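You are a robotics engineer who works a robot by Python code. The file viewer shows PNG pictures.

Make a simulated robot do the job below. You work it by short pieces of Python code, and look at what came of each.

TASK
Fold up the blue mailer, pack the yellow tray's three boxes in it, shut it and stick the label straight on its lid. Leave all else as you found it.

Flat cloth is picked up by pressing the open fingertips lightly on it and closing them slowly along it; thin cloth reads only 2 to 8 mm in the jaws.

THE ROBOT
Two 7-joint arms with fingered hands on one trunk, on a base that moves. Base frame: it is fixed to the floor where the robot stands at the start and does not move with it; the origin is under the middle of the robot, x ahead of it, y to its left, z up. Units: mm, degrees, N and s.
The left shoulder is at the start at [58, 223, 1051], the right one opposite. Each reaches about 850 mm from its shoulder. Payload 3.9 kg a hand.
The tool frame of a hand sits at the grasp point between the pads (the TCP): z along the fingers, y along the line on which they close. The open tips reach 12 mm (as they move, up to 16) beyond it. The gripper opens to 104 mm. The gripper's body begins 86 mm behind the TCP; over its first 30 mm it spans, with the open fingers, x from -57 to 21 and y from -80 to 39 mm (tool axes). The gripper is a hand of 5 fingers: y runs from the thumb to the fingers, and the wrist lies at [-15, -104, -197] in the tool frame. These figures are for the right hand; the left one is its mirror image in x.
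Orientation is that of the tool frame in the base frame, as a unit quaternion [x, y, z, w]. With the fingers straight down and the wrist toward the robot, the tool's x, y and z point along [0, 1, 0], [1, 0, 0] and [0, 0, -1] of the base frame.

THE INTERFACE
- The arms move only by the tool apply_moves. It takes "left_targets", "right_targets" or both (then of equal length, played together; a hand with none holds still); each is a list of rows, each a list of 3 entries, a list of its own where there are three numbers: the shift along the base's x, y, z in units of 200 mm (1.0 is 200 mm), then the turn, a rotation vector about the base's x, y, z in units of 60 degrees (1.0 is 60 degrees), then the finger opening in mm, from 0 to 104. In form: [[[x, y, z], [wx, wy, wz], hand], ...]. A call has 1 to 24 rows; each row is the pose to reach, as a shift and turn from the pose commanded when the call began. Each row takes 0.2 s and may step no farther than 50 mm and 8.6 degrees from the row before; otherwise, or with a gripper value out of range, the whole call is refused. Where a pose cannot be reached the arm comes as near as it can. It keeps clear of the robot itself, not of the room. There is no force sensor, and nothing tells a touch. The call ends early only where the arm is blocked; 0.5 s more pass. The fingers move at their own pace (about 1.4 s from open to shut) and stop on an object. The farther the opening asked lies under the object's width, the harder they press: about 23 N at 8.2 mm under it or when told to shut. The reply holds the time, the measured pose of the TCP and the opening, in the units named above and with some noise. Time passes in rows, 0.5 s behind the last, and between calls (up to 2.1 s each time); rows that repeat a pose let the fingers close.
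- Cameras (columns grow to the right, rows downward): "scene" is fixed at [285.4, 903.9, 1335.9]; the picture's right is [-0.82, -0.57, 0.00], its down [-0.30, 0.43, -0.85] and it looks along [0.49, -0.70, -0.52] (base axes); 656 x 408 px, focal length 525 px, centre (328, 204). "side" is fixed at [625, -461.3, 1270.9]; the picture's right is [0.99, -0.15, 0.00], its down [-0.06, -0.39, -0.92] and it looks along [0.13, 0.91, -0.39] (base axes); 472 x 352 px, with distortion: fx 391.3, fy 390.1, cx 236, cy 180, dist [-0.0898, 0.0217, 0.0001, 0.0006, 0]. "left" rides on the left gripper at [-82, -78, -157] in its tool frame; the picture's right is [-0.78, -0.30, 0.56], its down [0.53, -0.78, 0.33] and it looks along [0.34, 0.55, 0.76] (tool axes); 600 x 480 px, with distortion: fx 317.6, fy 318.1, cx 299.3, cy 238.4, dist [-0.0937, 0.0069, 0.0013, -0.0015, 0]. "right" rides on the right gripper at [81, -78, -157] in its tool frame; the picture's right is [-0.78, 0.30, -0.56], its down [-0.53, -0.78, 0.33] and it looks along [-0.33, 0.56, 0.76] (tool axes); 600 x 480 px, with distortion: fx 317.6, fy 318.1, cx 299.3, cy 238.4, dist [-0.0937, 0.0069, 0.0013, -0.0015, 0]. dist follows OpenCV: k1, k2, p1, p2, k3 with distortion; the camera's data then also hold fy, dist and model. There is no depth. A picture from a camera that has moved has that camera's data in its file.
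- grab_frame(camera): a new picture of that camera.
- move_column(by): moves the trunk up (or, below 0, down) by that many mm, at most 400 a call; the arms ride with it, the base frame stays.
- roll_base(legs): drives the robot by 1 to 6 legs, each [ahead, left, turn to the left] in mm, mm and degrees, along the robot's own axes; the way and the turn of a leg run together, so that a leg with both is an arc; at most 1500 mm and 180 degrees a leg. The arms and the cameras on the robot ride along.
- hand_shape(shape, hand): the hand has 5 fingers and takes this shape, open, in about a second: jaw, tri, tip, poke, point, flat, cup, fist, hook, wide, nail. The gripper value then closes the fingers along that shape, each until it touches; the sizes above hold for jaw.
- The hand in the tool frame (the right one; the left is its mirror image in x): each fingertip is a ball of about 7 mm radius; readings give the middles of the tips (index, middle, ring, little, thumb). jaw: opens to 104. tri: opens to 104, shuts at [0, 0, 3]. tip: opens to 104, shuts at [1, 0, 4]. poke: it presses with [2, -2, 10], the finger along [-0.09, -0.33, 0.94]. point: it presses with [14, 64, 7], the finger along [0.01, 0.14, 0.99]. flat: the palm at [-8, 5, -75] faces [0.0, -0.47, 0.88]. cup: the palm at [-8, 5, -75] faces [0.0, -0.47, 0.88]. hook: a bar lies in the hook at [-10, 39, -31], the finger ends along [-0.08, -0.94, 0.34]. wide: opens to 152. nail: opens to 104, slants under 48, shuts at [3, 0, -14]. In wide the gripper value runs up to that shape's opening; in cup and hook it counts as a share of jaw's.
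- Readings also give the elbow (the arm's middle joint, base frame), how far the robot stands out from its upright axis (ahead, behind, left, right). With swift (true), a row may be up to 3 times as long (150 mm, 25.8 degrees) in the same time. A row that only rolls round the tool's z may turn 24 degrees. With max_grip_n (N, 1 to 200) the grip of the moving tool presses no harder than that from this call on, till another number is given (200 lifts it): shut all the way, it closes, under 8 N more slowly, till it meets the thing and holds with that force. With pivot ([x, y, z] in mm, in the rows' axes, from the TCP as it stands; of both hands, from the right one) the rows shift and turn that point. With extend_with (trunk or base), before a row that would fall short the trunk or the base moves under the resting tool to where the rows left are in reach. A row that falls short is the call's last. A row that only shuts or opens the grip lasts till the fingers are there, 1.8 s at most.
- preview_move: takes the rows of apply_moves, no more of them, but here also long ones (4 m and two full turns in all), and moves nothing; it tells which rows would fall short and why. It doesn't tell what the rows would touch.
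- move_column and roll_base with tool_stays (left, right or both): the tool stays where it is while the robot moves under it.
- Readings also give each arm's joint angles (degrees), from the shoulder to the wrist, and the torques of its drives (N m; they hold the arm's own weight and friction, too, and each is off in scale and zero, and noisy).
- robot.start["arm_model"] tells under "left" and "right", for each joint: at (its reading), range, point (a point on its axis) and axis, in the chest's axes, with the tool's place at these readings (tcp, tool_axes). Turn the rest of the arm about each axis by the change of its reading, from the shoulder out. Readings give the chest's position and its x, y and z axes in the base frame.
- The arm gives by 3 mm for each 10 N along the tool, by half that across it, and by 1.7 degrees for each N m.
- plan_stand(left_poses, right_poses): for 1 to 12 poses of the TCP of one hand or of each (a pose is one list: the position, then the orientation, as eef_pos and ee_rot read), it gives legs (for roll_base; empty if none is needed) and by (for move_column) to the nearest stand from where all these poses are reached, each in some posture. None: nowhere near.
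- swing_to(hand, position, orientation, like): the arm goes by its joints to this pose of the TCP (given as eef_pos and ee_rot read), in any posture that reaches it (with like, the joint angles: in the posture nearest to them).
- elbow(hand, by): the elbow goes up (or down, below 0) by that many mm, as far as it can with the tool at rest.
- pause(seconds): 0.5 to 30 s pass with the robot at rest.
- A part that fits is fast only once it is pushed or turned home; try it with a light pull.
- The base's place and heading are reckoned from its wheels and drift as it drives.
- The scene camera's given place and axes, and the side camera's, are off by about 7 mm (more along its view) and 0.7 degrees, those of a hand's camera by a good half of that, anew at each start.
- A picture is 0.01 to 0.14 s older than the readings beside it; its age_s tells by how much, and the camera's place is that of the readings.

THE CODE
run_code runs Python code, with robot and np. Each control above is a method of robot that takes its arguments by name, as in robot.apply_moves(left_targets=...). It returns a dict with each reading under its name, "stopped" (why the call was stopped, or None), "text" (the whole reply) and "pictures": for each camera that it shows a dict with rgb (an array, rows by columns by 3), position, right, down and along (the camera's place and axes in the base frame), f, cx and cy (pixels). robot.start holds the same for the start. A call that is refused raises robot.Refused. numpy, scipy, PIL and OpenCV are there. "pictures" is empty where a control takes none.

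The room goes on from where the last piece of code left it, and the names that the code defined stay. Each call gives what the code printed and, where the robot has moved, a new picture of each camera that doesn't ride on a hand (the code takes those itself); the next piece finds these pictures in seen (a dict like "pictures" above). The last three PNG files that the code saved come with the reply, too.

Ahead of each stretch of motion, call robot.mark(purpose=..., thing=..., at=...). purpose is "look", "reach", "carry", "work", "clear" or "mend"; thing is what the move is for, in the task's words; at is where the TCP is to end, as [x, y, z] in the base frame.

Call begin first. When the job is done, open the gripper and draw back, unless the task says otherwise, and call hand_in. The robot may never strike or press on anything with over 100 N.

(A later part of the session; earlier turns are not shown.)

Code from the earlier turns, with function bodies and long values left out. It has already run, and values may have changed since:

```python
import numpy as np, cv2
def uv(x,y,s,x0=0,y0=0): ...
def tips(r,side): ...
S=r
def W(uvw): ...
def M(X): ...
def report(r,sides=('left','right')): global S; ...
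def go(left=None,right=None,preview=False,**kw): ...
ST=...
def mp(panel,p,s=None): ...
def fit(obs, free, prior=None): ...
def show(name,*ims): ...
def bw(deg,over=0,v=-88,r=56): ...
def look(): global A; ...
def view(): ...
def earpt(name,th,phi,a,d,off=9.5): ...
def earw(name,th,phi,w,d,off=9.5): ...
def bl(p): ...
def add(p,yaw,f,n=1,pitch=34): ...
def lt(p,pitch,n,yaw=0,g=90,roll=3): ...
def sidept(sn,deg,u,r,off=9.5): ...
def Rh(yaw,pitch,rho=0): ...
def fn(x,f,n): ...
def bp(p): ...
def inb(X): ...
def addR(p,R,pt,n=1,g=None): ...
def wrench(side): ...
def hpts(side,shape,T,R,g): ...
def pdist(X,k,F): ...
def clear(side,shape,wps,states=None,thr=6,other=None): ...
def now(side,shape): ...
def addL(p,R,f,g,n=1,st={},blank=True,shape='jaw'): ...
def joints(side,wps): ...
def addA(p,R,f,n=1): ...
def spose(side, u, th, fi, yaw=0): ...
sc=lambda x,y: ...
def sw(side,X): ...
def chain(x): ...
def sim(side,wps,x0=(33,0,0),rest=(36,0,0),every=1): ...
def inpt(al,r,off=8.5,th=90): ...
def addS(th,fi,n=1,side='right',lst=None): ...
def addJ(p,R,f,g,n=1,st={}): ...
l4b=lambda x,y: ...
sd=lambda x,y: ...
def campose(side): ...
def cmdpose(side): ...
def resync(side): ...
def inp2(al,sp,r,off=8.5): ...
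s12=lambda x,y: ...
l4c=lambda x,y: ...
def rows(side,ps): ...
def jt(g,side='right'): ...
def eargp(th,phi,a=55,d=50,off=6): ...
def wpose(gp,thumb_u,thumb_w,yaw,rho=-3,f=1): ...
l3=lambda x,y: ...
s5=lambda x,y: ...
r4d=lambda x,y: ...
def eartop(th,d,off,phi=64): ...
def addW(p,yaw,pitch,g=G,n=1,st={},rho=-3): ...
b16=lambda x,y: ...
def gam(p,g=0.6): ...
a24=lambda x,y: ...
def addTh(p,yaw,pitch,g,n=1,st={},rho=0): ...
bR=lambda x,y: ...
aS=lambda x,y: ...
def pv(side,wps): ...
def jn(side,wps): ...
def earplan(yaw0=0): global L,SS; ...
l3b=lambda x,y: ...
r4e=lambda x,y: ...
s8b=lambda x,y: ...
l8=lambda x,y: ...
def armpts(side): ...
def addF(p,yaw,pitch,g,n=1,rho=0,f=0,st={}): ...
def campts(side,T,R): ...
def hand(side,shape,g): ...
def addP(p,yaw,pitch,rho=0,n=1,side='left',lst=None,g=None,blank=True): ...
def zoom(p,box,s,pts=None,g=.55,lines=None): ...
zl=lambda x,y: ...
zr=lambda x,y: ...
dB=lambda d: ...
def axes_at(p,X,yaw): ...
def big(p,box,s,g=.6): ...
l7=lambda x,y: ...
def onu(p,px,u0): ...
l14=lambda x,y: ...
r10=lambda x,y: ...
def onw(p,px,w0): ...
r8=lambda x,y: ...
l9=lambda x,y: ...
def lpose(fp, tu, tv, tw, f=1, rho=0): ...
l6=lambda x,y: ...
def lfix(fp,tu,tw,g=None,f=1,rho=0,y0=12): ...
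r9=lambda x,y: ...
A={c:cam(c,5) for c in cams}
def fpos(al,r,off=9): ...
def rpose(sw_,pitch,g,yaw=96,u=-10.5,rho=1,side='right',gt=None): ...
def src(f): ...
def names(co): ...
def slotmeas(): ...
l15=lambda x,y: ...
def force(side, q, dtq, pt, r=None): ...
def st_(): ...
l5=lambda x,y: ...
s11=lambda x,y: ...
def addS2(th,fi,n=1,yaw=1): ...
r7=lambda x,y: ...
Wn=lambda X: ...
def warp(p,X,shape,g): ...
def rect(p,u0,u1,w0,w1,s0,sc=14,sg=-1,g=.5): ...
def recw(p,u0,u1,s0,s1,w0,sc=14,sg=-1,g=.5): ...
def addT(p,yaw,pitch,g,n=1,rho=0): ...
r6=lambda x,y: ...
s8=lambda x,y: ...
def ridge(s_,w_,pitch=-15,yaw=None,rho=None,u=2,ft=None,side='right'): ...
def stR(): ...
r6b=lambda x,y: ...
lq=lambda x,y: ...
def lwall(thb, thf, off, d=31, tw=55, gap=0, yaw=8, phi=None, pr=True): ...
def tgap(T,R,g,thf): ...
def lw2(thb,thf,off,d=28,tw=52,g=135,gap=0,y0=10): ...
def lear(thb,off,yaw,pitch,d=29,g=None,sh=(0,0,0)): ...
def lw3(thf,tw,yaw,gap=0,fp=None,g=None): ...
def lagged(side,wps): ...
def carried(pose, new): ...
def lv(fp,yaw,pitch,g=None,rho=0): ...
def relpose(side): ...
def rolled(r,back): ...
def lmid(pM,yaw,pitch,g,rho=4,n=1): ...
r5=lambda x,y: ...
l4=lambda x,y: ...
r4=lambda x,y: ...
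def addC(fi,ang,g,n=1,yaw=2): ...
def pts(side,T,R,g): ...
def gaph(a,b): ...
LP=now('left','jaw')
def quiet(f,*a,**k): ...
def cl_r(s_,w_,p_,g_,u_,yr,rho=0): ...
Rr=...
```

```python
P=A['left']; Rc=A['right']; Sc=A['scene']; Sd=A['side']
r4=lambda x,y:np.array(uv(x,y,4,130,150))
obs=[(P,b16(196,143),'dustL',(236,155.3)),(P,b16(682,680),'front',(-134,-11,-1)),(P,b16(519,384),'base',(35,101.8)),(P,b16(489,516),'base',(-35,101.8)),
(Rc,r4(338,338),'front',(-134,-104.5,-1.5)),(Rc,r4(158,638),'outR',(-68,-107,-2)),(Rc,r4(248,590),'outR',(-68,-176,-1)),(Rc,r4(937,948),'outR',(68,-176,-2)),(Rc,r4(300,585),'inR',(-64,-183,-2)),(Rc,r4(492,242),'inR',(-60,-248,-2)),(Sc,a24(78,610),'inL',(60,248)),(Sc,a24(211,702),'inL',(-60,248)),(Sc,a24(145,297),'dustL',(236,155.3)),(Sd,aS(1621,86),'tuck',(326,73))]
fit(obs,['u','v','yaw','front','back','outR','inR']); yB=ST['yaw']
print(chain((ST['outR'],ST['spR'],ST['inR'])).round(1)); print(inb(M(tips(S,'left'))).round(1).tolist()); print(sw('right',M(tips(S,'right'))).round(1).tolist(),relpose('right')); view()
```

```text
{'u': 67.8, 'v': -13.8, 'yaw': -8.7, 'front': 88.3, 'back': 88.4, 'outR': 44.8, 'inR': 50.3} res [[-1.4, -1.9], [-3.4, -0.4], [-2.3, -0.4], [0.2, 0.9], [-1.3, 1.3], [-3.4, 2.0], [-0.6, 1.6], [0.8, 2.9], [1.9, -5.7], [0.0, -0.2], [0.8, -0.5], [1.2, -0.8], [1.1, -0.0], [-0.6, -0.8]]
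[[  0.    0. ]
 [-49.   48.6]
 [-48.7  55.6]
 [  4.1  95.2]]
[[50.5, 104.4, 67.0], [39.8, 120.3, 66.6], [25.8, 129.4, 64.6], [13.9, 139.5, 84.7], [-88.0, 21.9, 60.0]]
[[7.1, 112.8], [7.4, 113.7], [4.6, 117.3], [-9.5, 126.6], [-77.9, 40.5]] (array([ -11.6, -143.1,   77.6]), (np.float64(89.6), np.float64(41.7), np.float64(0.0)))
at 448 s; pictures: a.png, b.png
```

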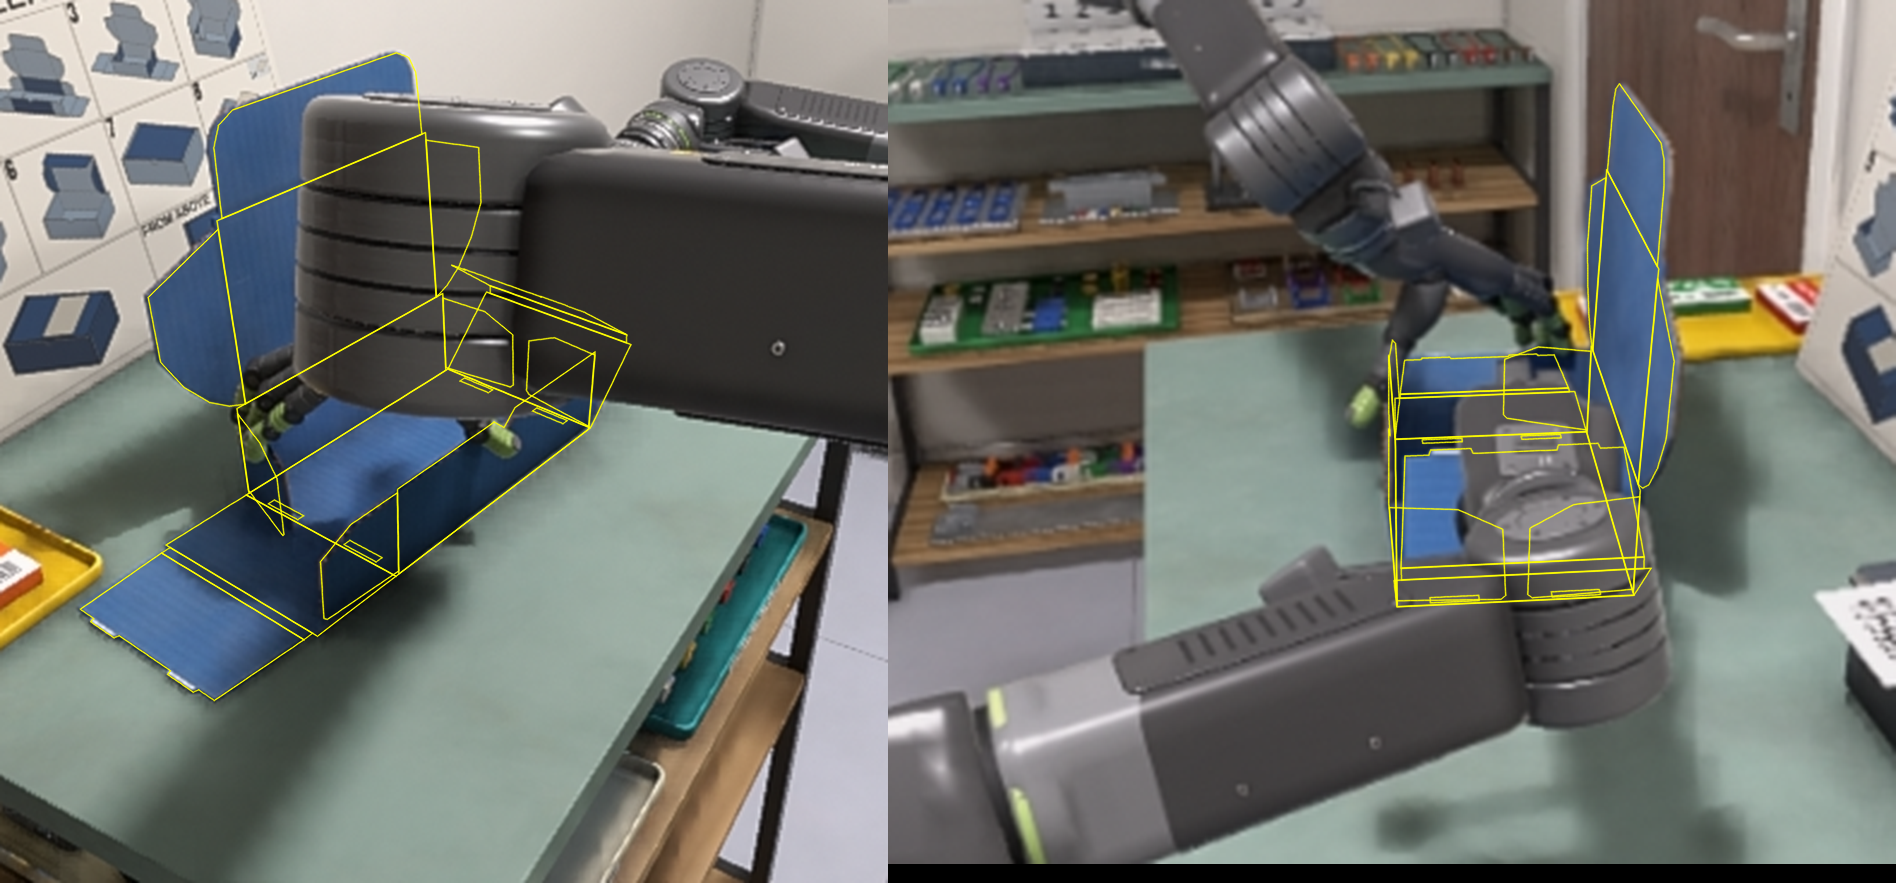

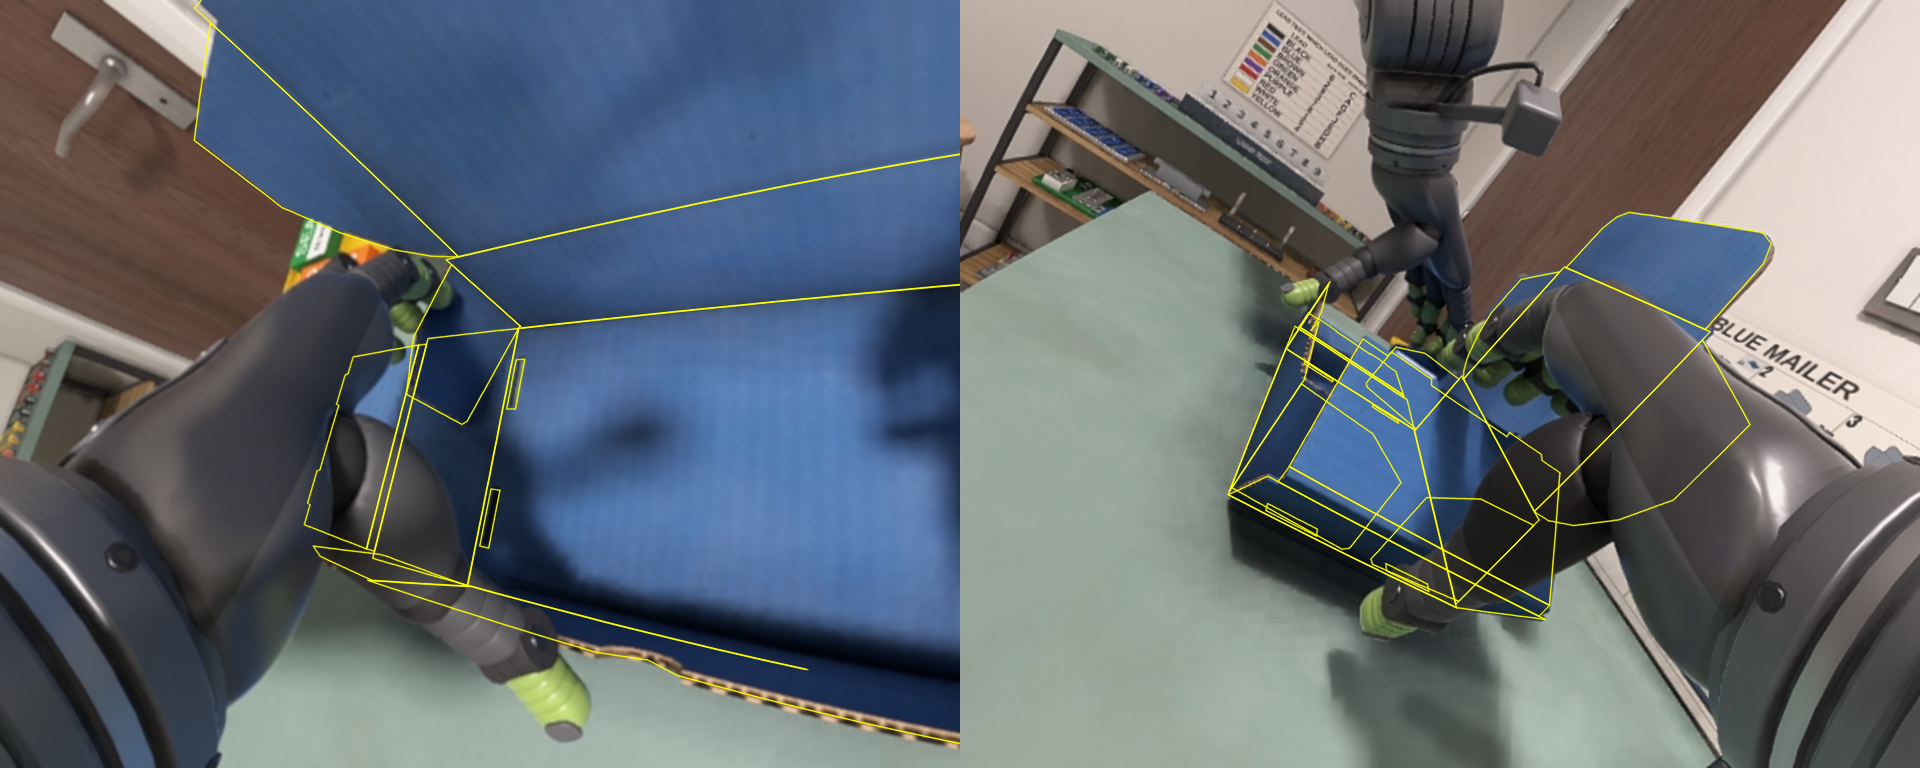

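```python
U=-3;Rr=[];SS=[]
for th,fi,o,n in[((-66,34),(13,109),45,1),((-55,35.5),(24,106),45,1),((-46,43),(36,103),54,1),((-37,49),(44,100),63,1),((-27,53.5),(47,96),73,1),((-18.5,55),(48,90),82,2),((-12.5,55.5),(47,81),88,2)]:
    addS2(th,fi,n,yaw=1); SS.append(dict(outR=o,end=1))
clear('right','jaw',Rr,SS,thr=9,other=now('left','jaw')[:2])
robot.mark(purpose='work',thing='blue mailer right side wall',at=[float(x) for x in W(Rr[-1][0])])
go(right=Rr); ST.update(outR=88,earRF=90,earRB=90); look()
print(inb(M(tips(S,'left'))).round(1).tolist()); print(sw('right',M(tips(S,'right'))).round(1).tolist())
show('l.png',zoom(A['right'],(130,170,410,440),4))
```

```text
93.9 [[12.3, 110.7], [13.2, 110.0], [11.4, 113.6], [-66.0, 35.0]]
90.9 [[23.3, 107.7], [24.2, 107.0], [22.5, 110.6], [-55.0, 36.5]]
86.6 [[35.4, 104.7], [36.2, 104.0], [34.9, 107.8], [-46.0, 44.0]]
80.7 [[43.5, 101.7], [44.2, 101.0], [43.1, 104.9], [-37.0, 50.0]]
70.3 [[46.6, 97.6], [47.2, 97.0], [46.3, 101.0], [-27.0, 54.5]]
60.1 [[47.6, 91.5], [48.2, 91.0], [47.4, 95.0], [-18.5, 56.0]]
49.7 [[46.7, 82.4], [47.2, 82.0], [46.7, 86.1], [-12.5, 56.5]]
0 wp 0 {'inR': (8.5, 'r2')}
1 wp 1 {'outR': (3.4, 't2'), 'spR': (3.8, 't2'), 'inR': (8.9, 't2')}
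2 wp 2 {'outR': (2.0, 't2'), 'spR': (2.4, 't2'), 'inR': (8.0, 't2')}
3 wp 3 {'outR': (1.2, 't2'), 'spR': (2.2, 't2'), 'inR': (7.4, 'r2')}
4 wp 4 {'outR': (0.7, 't2'), 'spR': (3.5, 't2'), 'inR': (5.3, 'm2')}
5 wp 5 {'outR': (5.5, 't2')}
6 wp 5 {'earRF': (6.6, 't2'), 'outR': (1.2, 't2'), 'spR': (5.8, 't2'), 'inR': (7.6, 'm2')}
7 wp 6 {'earRF': (4.1, 't2'), 'earRB': (7.3, 't2'), 'outR': (4.1, 't2'), 'inR': (7.5, 'm2')}
8 wp 6 {'earRF': (1.8, 't2'), 'earRB': (5.5, 't2'), 'outR': (1.1, 't2'), 'spR': (6.8, 't2'), 'inR': (3.1, 'm2')}
left tcp [58.64 53.78 51.51] err [ 1.02 -2.    6.36] 1.5deg g 147.9 q [  92.   15. -108.   90.   50.  -83.  109.] tq [13.35, -0.11, 4.11, -0.48, 0.74, 0.59, -0.28]
   tips [[135.8, 81.3, 67.5], [127.4, 98.6, 66.9], [113.7, 109.4, 64.4], [103.5, 121.2, 84.6], [-16.0, 18.3, 60.7]]
right tcp [  49.44 -103.2    70.41] err [-1.28 -0.3  -1.02] 0.3deg g 82.7 q [ 52.  33. -44.  74. 106. -67. -66.] tq [17.05, 2.91, 5.76, 5.8, 1.28, 0.81, 0.08]
   tips [[49.0, -62.0, 81.6], [65.1, -72.6, 81.8], [80.5, -69.6, 86.8], [94.4, -78.5, 96.8], [44.0, -139.6, 47.6]]
  >> right joints allow a turn about the tool's z of: [220.0, -110.0]
[[52.8, 104.3, 67.5], [41.9, 120.1, 66.9], [26.8, 128.7, 64.4], [14.9, 138.8, 84.6], [-87.7, 19.2, 60.7]]
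[[56.5, 82.6], [48.5, 82.8], [53.8, 87.8], [47.1, 97.8], [-20.9, 48.6]]
at 451 s; pictures: scene, side, a.png, b.png, l.png
```

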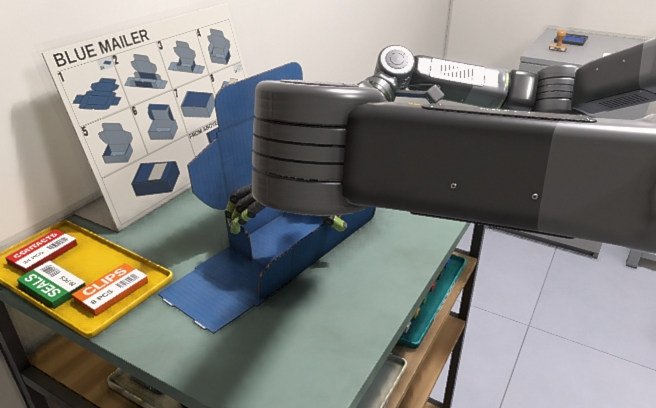

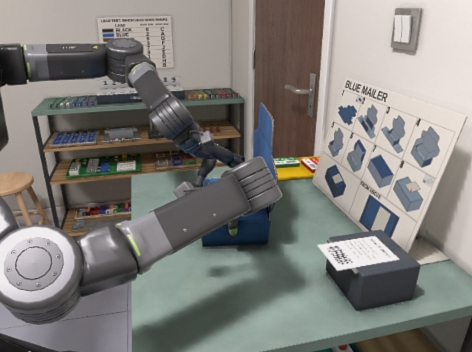

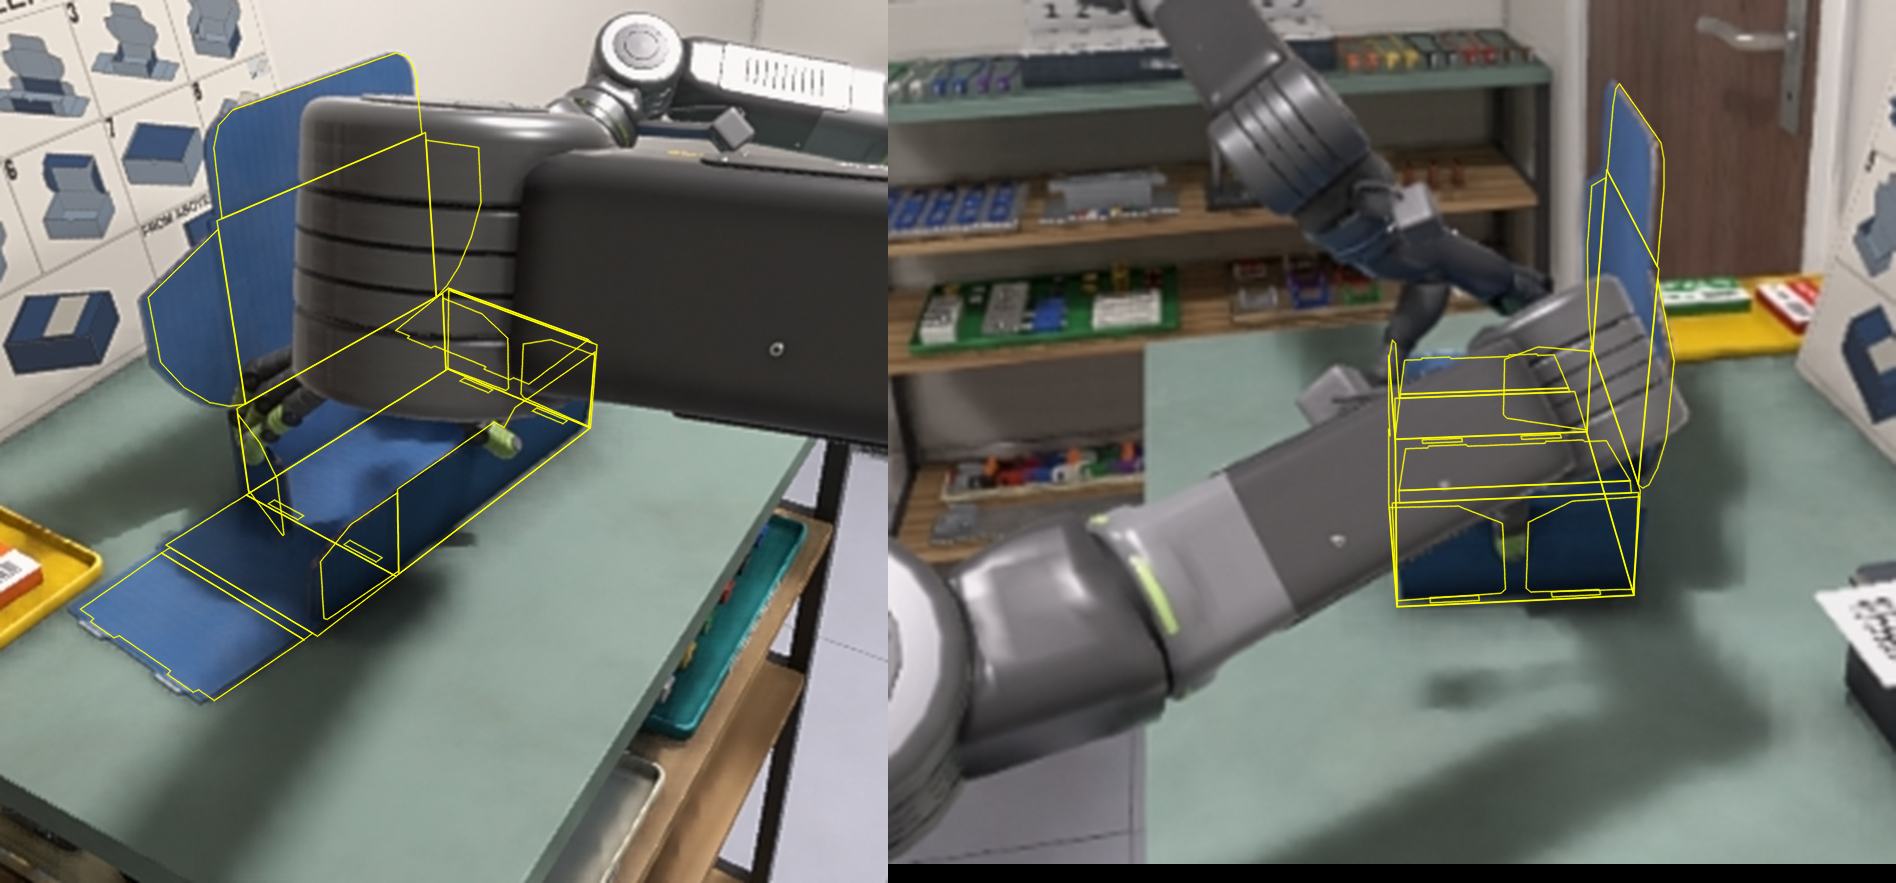

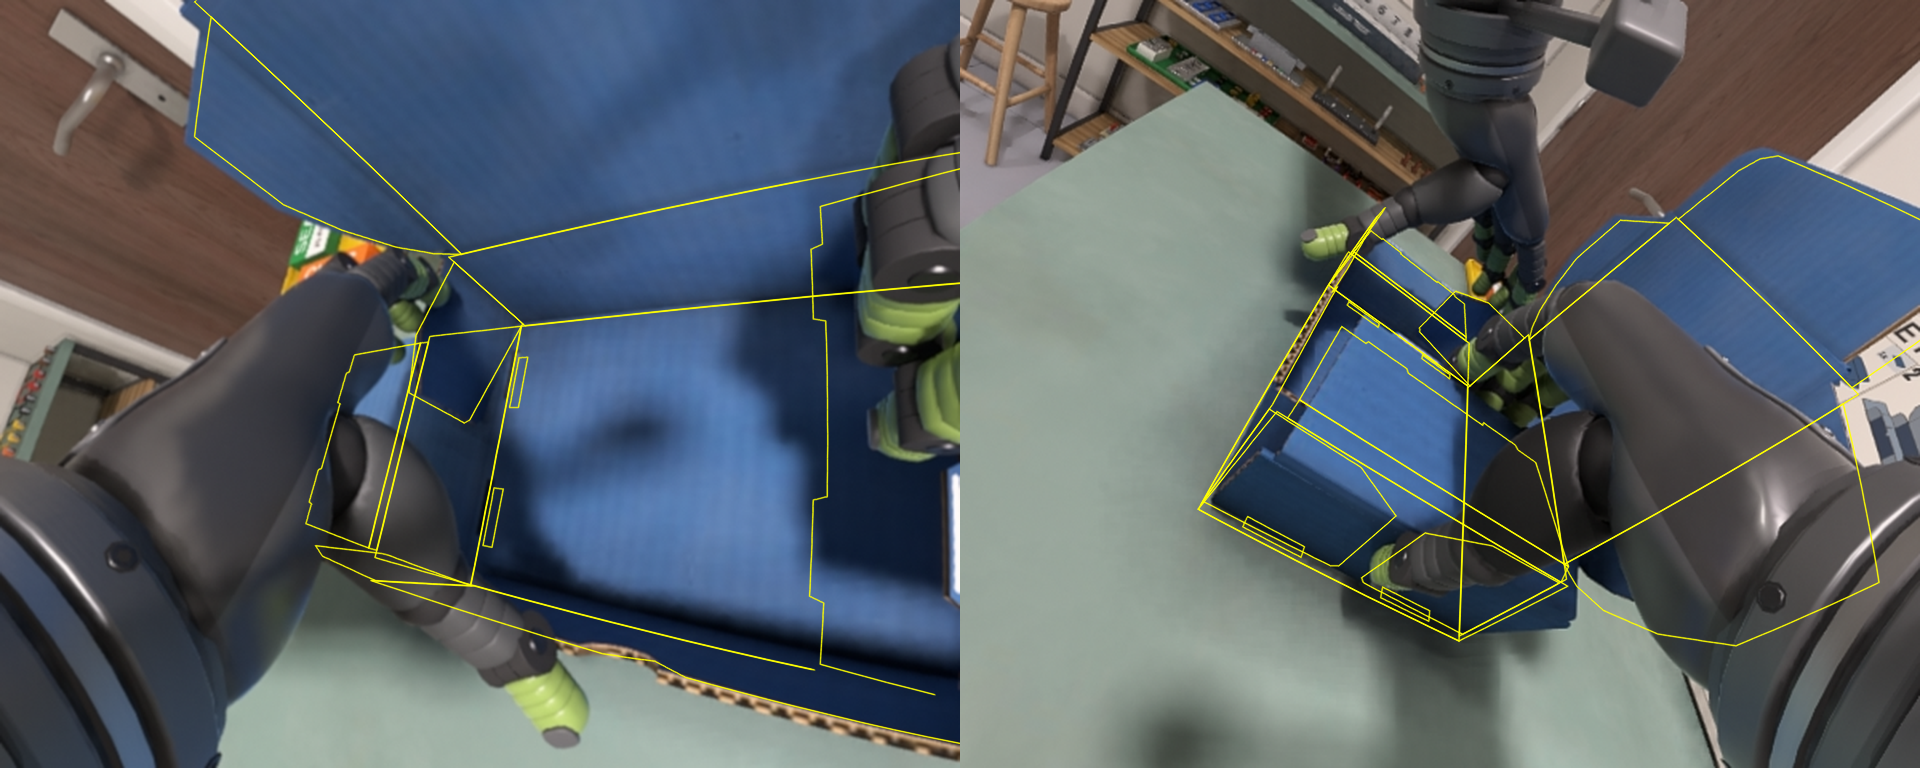

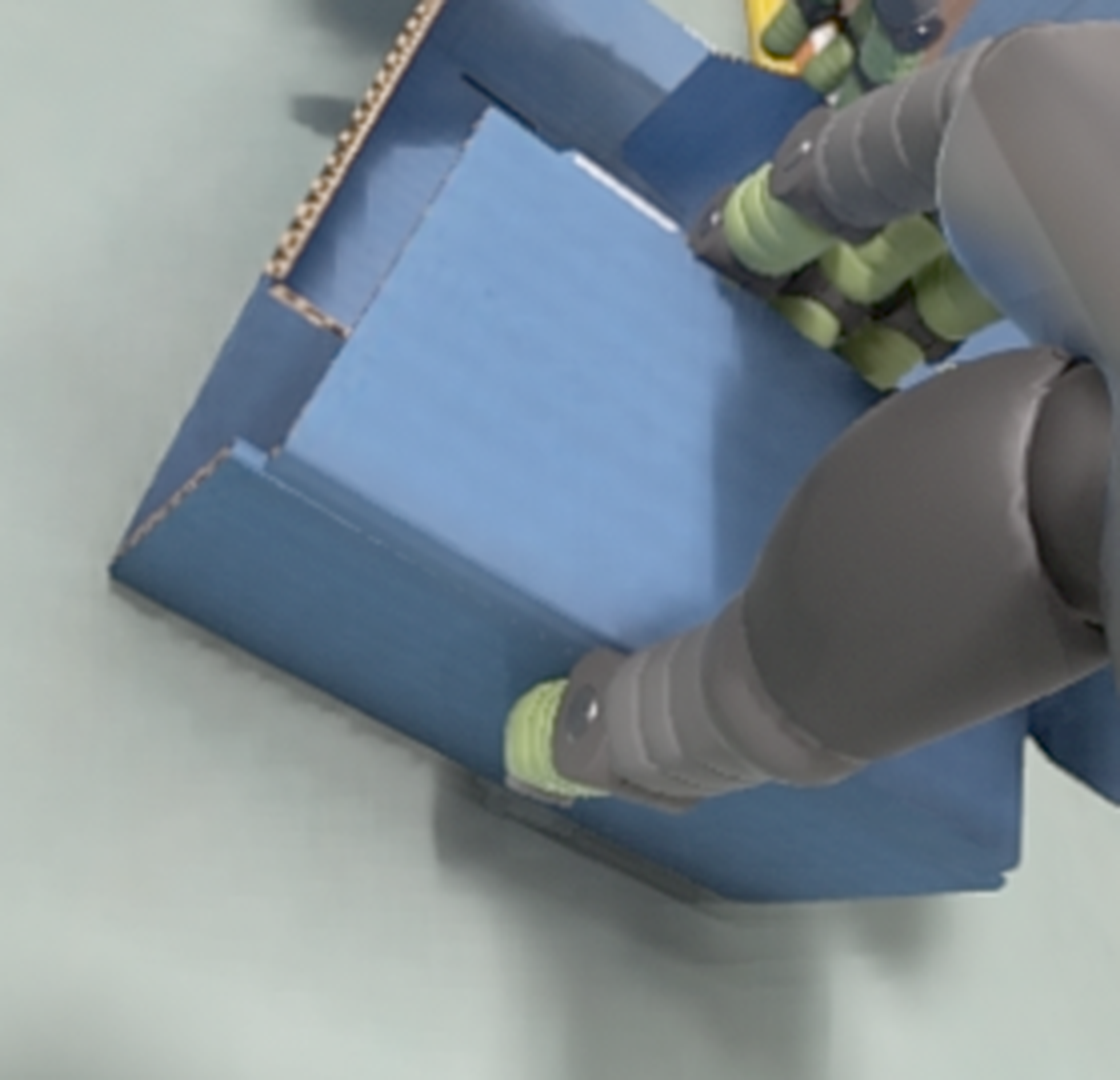

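```python
report(robot.pause(seconds=0.5)); look()
print(inb(M(tips(S,'left'))).round(1).tolist()); print(sw('right',M(tips(S,'right'))).round(1).tolist(),np.round(S['right_fingertips'],1).tolist())
show('l.png',zoom(A['right'],(130,170,410,440),4))
```

```text
left tcp [57.63 54.87 51.21] err [ 0.01 -0.91  6.06] 1.2deg g 147.7 q [  92.   15. -108.   90.   51.  -83.  109.] tq [13.37, -0.49, 4.33, 0.01, 0.8, 0.84, -0.2]
   tips [[135.1, 83.8, 68.3], [126.3, 100.0, 65.5], [112.7, 110.6, 63.6], [102.5, 122.5, 83.8], [-16.3, 21.2, 61.0]]
right tcp [  50.44 -103.19   71.41] err [-0.28 -0.28 -0.02] 0.9deg g 72.7 q [ 52.  33. -44.  75. 106. -67. -66.] tq [17.15, 1.94, 5.83, 6.53, 1.72, 1.22, 0.28]
   tips [[48.9, -68.3, 80.4], [64.9, -76.5, 81.0], [81.4, -74.6, 86.0], [95.9, -81.1, 95.8], [46.4, -138.5, 50.1]]
[[51.7, 106.7, 68.3], [40.6, 121.3, 65.5], [25.5, 129.8, 63.6], [13.7, 140.0, 83.8], [-88.4, 21.9, 61.0]]
[[50.3, 81.4], [44.6, 82.0], [49.0, 87.0], [44.7, 96.8], [-19.5, 51.1]] [[6.0, 35.1, 5.5], [-10.9, 29.8, 2.7], [-27.0, 35.5, -0.2], [-42.3, 35.2, -10.9], [-0.5, -41.1, 5.2]]
at 451 s; pictures: scene, side, a.png, b.png, l.png
```

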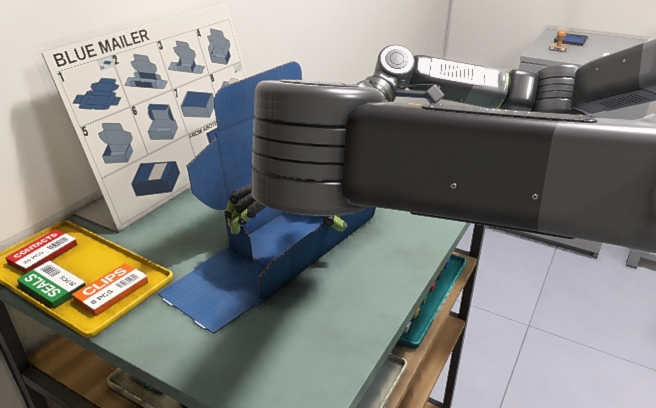

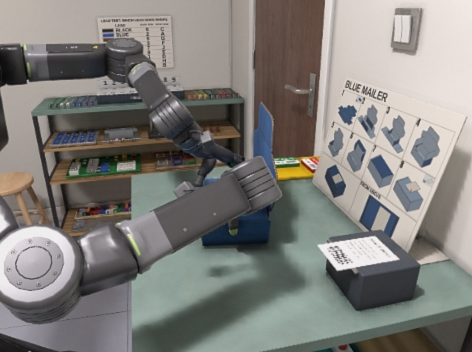

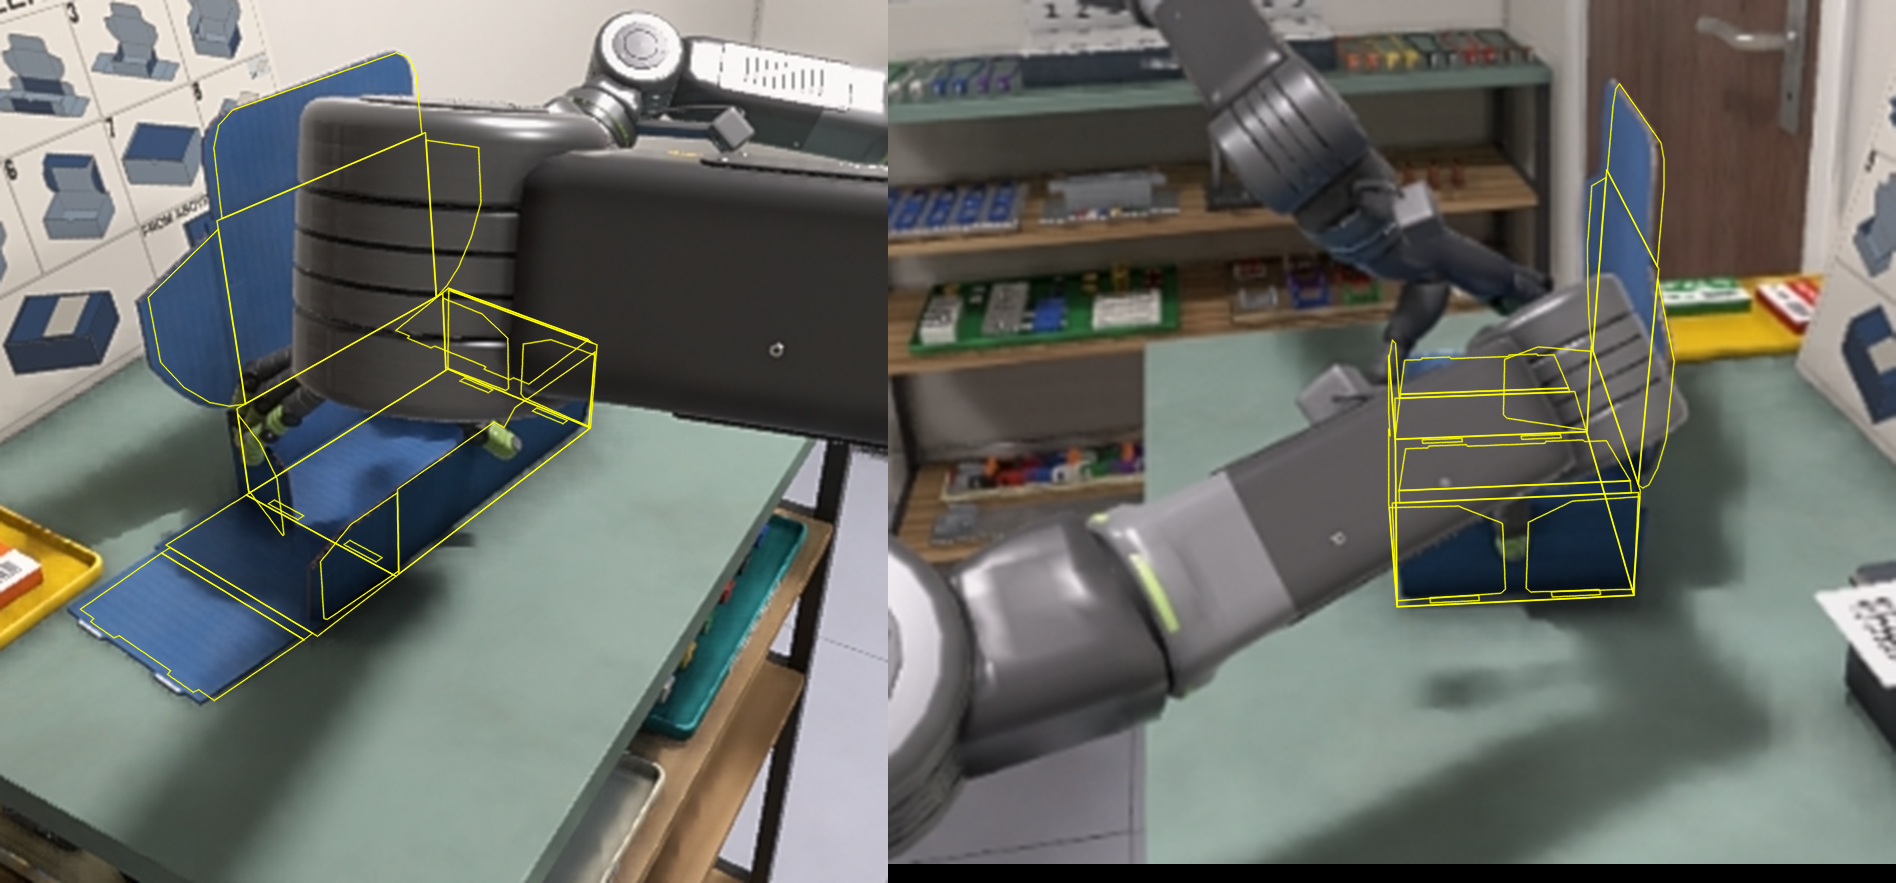

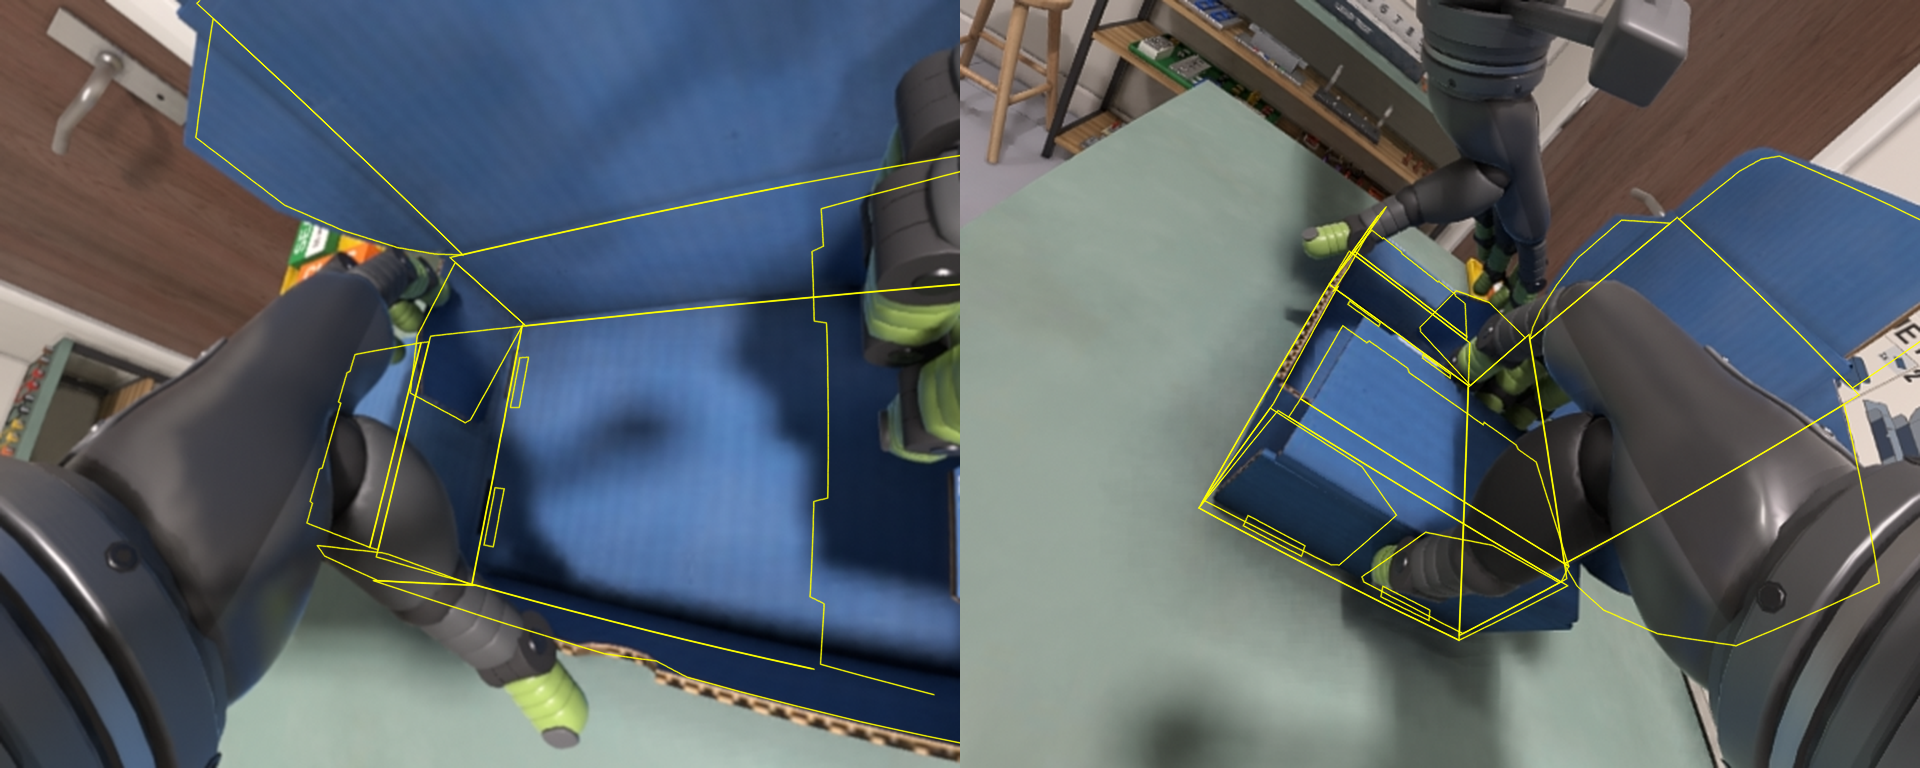

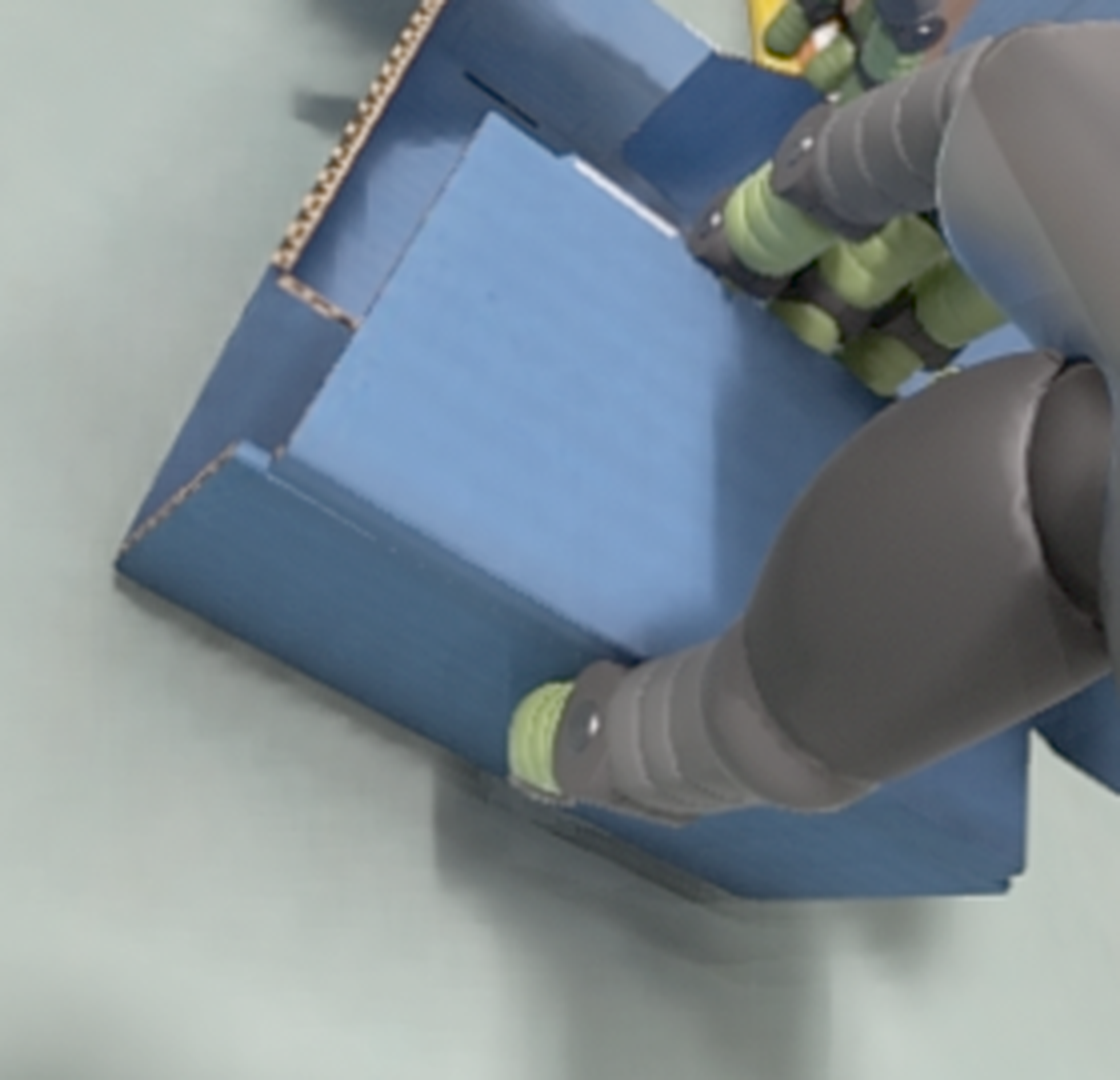

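```python
P=A['left']; Rc=A['right']; Sc=A['scene']; Sd=A['side']
r4=lambda x,y:np.array(uv(x,y,4,130,170))
obs=[(P,b16(185,141),'dustL',(236,155.3)),(P,b16(657,680),'front',(-134,-11,-1)),(P,b16(484,512),'base',(-35,101.8)),(Rc,r4(466,74),'base',(-49,101.8)),(Rc,r4(713,52),'earLB',(116.5,166.7,-1)),
(Rc,r4(280,268),'front',(-134,-104.5,-1.5)),(Rc,r4(116,568),'outR',(-68,-107,-2)),(Rc,r4(740,897),'outR',(68,-107,-2)),(Rc,r4(237,447),'outR',(-68,-176,-1)),(Rc,r4(1008,890),'outR',(68,-176,-2)),(Rc,r4(292,447),'inR',(-64,-183,-2)),(Rc,r4(493,113),'inR',(-60,-248,-2)),(Sc,a24(68,611),'inL',(60,248)),(Sc,a24(202,704),'inL',(-60,248)),(Sc,a24(138,300),'dustL',(236,155.3)),(Sd,aS(1615,82),'tuck',(326,73))]
ST.update(outR=70,w=0,roll=0)
fit(obs,['u','v','w','roll','yaw','front','back','outR','inR','earLB']); yB=ST['yaw']
print(chain((ST['outR'],ST['spR'],ST['inR'])).round(1)); print(inb(M(tips(S,'left'))).round(1).tolist()); print(sw('right',M(tips(S,'right'))).round(1).tolist(),relpose('right')); view()
print(mp('inL',(60,248)),mp('base',(0,-107)),mp('base',(0,107)))
```

```text
{'u': 70.7, 'v': -7.8, 'w': 2.2, 'roll': -0.5, 'yaw': -8.7, 'front': 85.6, 'back': 89.0, 'outR': 68.1, 'inR': 52.7, 'earLB': 85.2} res [[0.0, 0.5], [-0.8, -0.5], [-1.0, -1.2], [-0.5, -1.6], [0.4, 0.1], [-1.9, 1.7], [-2.7, -0.1], [0.8, 0.2], [-0.9, 2.0], [0.5, 2.1], [3.6, -8.7], [-0.3, -0.4], [0.4, 0.7], [0.3, 0.3], [-0.5, 0.0], [0.2, -1.2]]
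[[  0.    0. ]
 [-25.8  64. ]
 [-22.7  70.3]
 [ 42.   83.2]]
[[49.8, 99.8, 66.9], [38.7, 114.5, 64.2], [23.6, 122.9, 62.4], [11.8, 132.9, 82.6], [-90.4, 15.1, 58.9]]
[[43.3, 78.7], [37.6, 79.2], [42.0, 84.3], [37.6, 94.1], [-26.2, 47.9]] (array([ -5.5, -97.5,  68.5]), (np.float64(91.0), np.float64(24.5), np.float64(0.0)))
[167.36 228.3    0.24] [  54.61 -113.61    3.04] [86.82 97.94  1.35]
at 451 s; pictures: a.png, b.png
```

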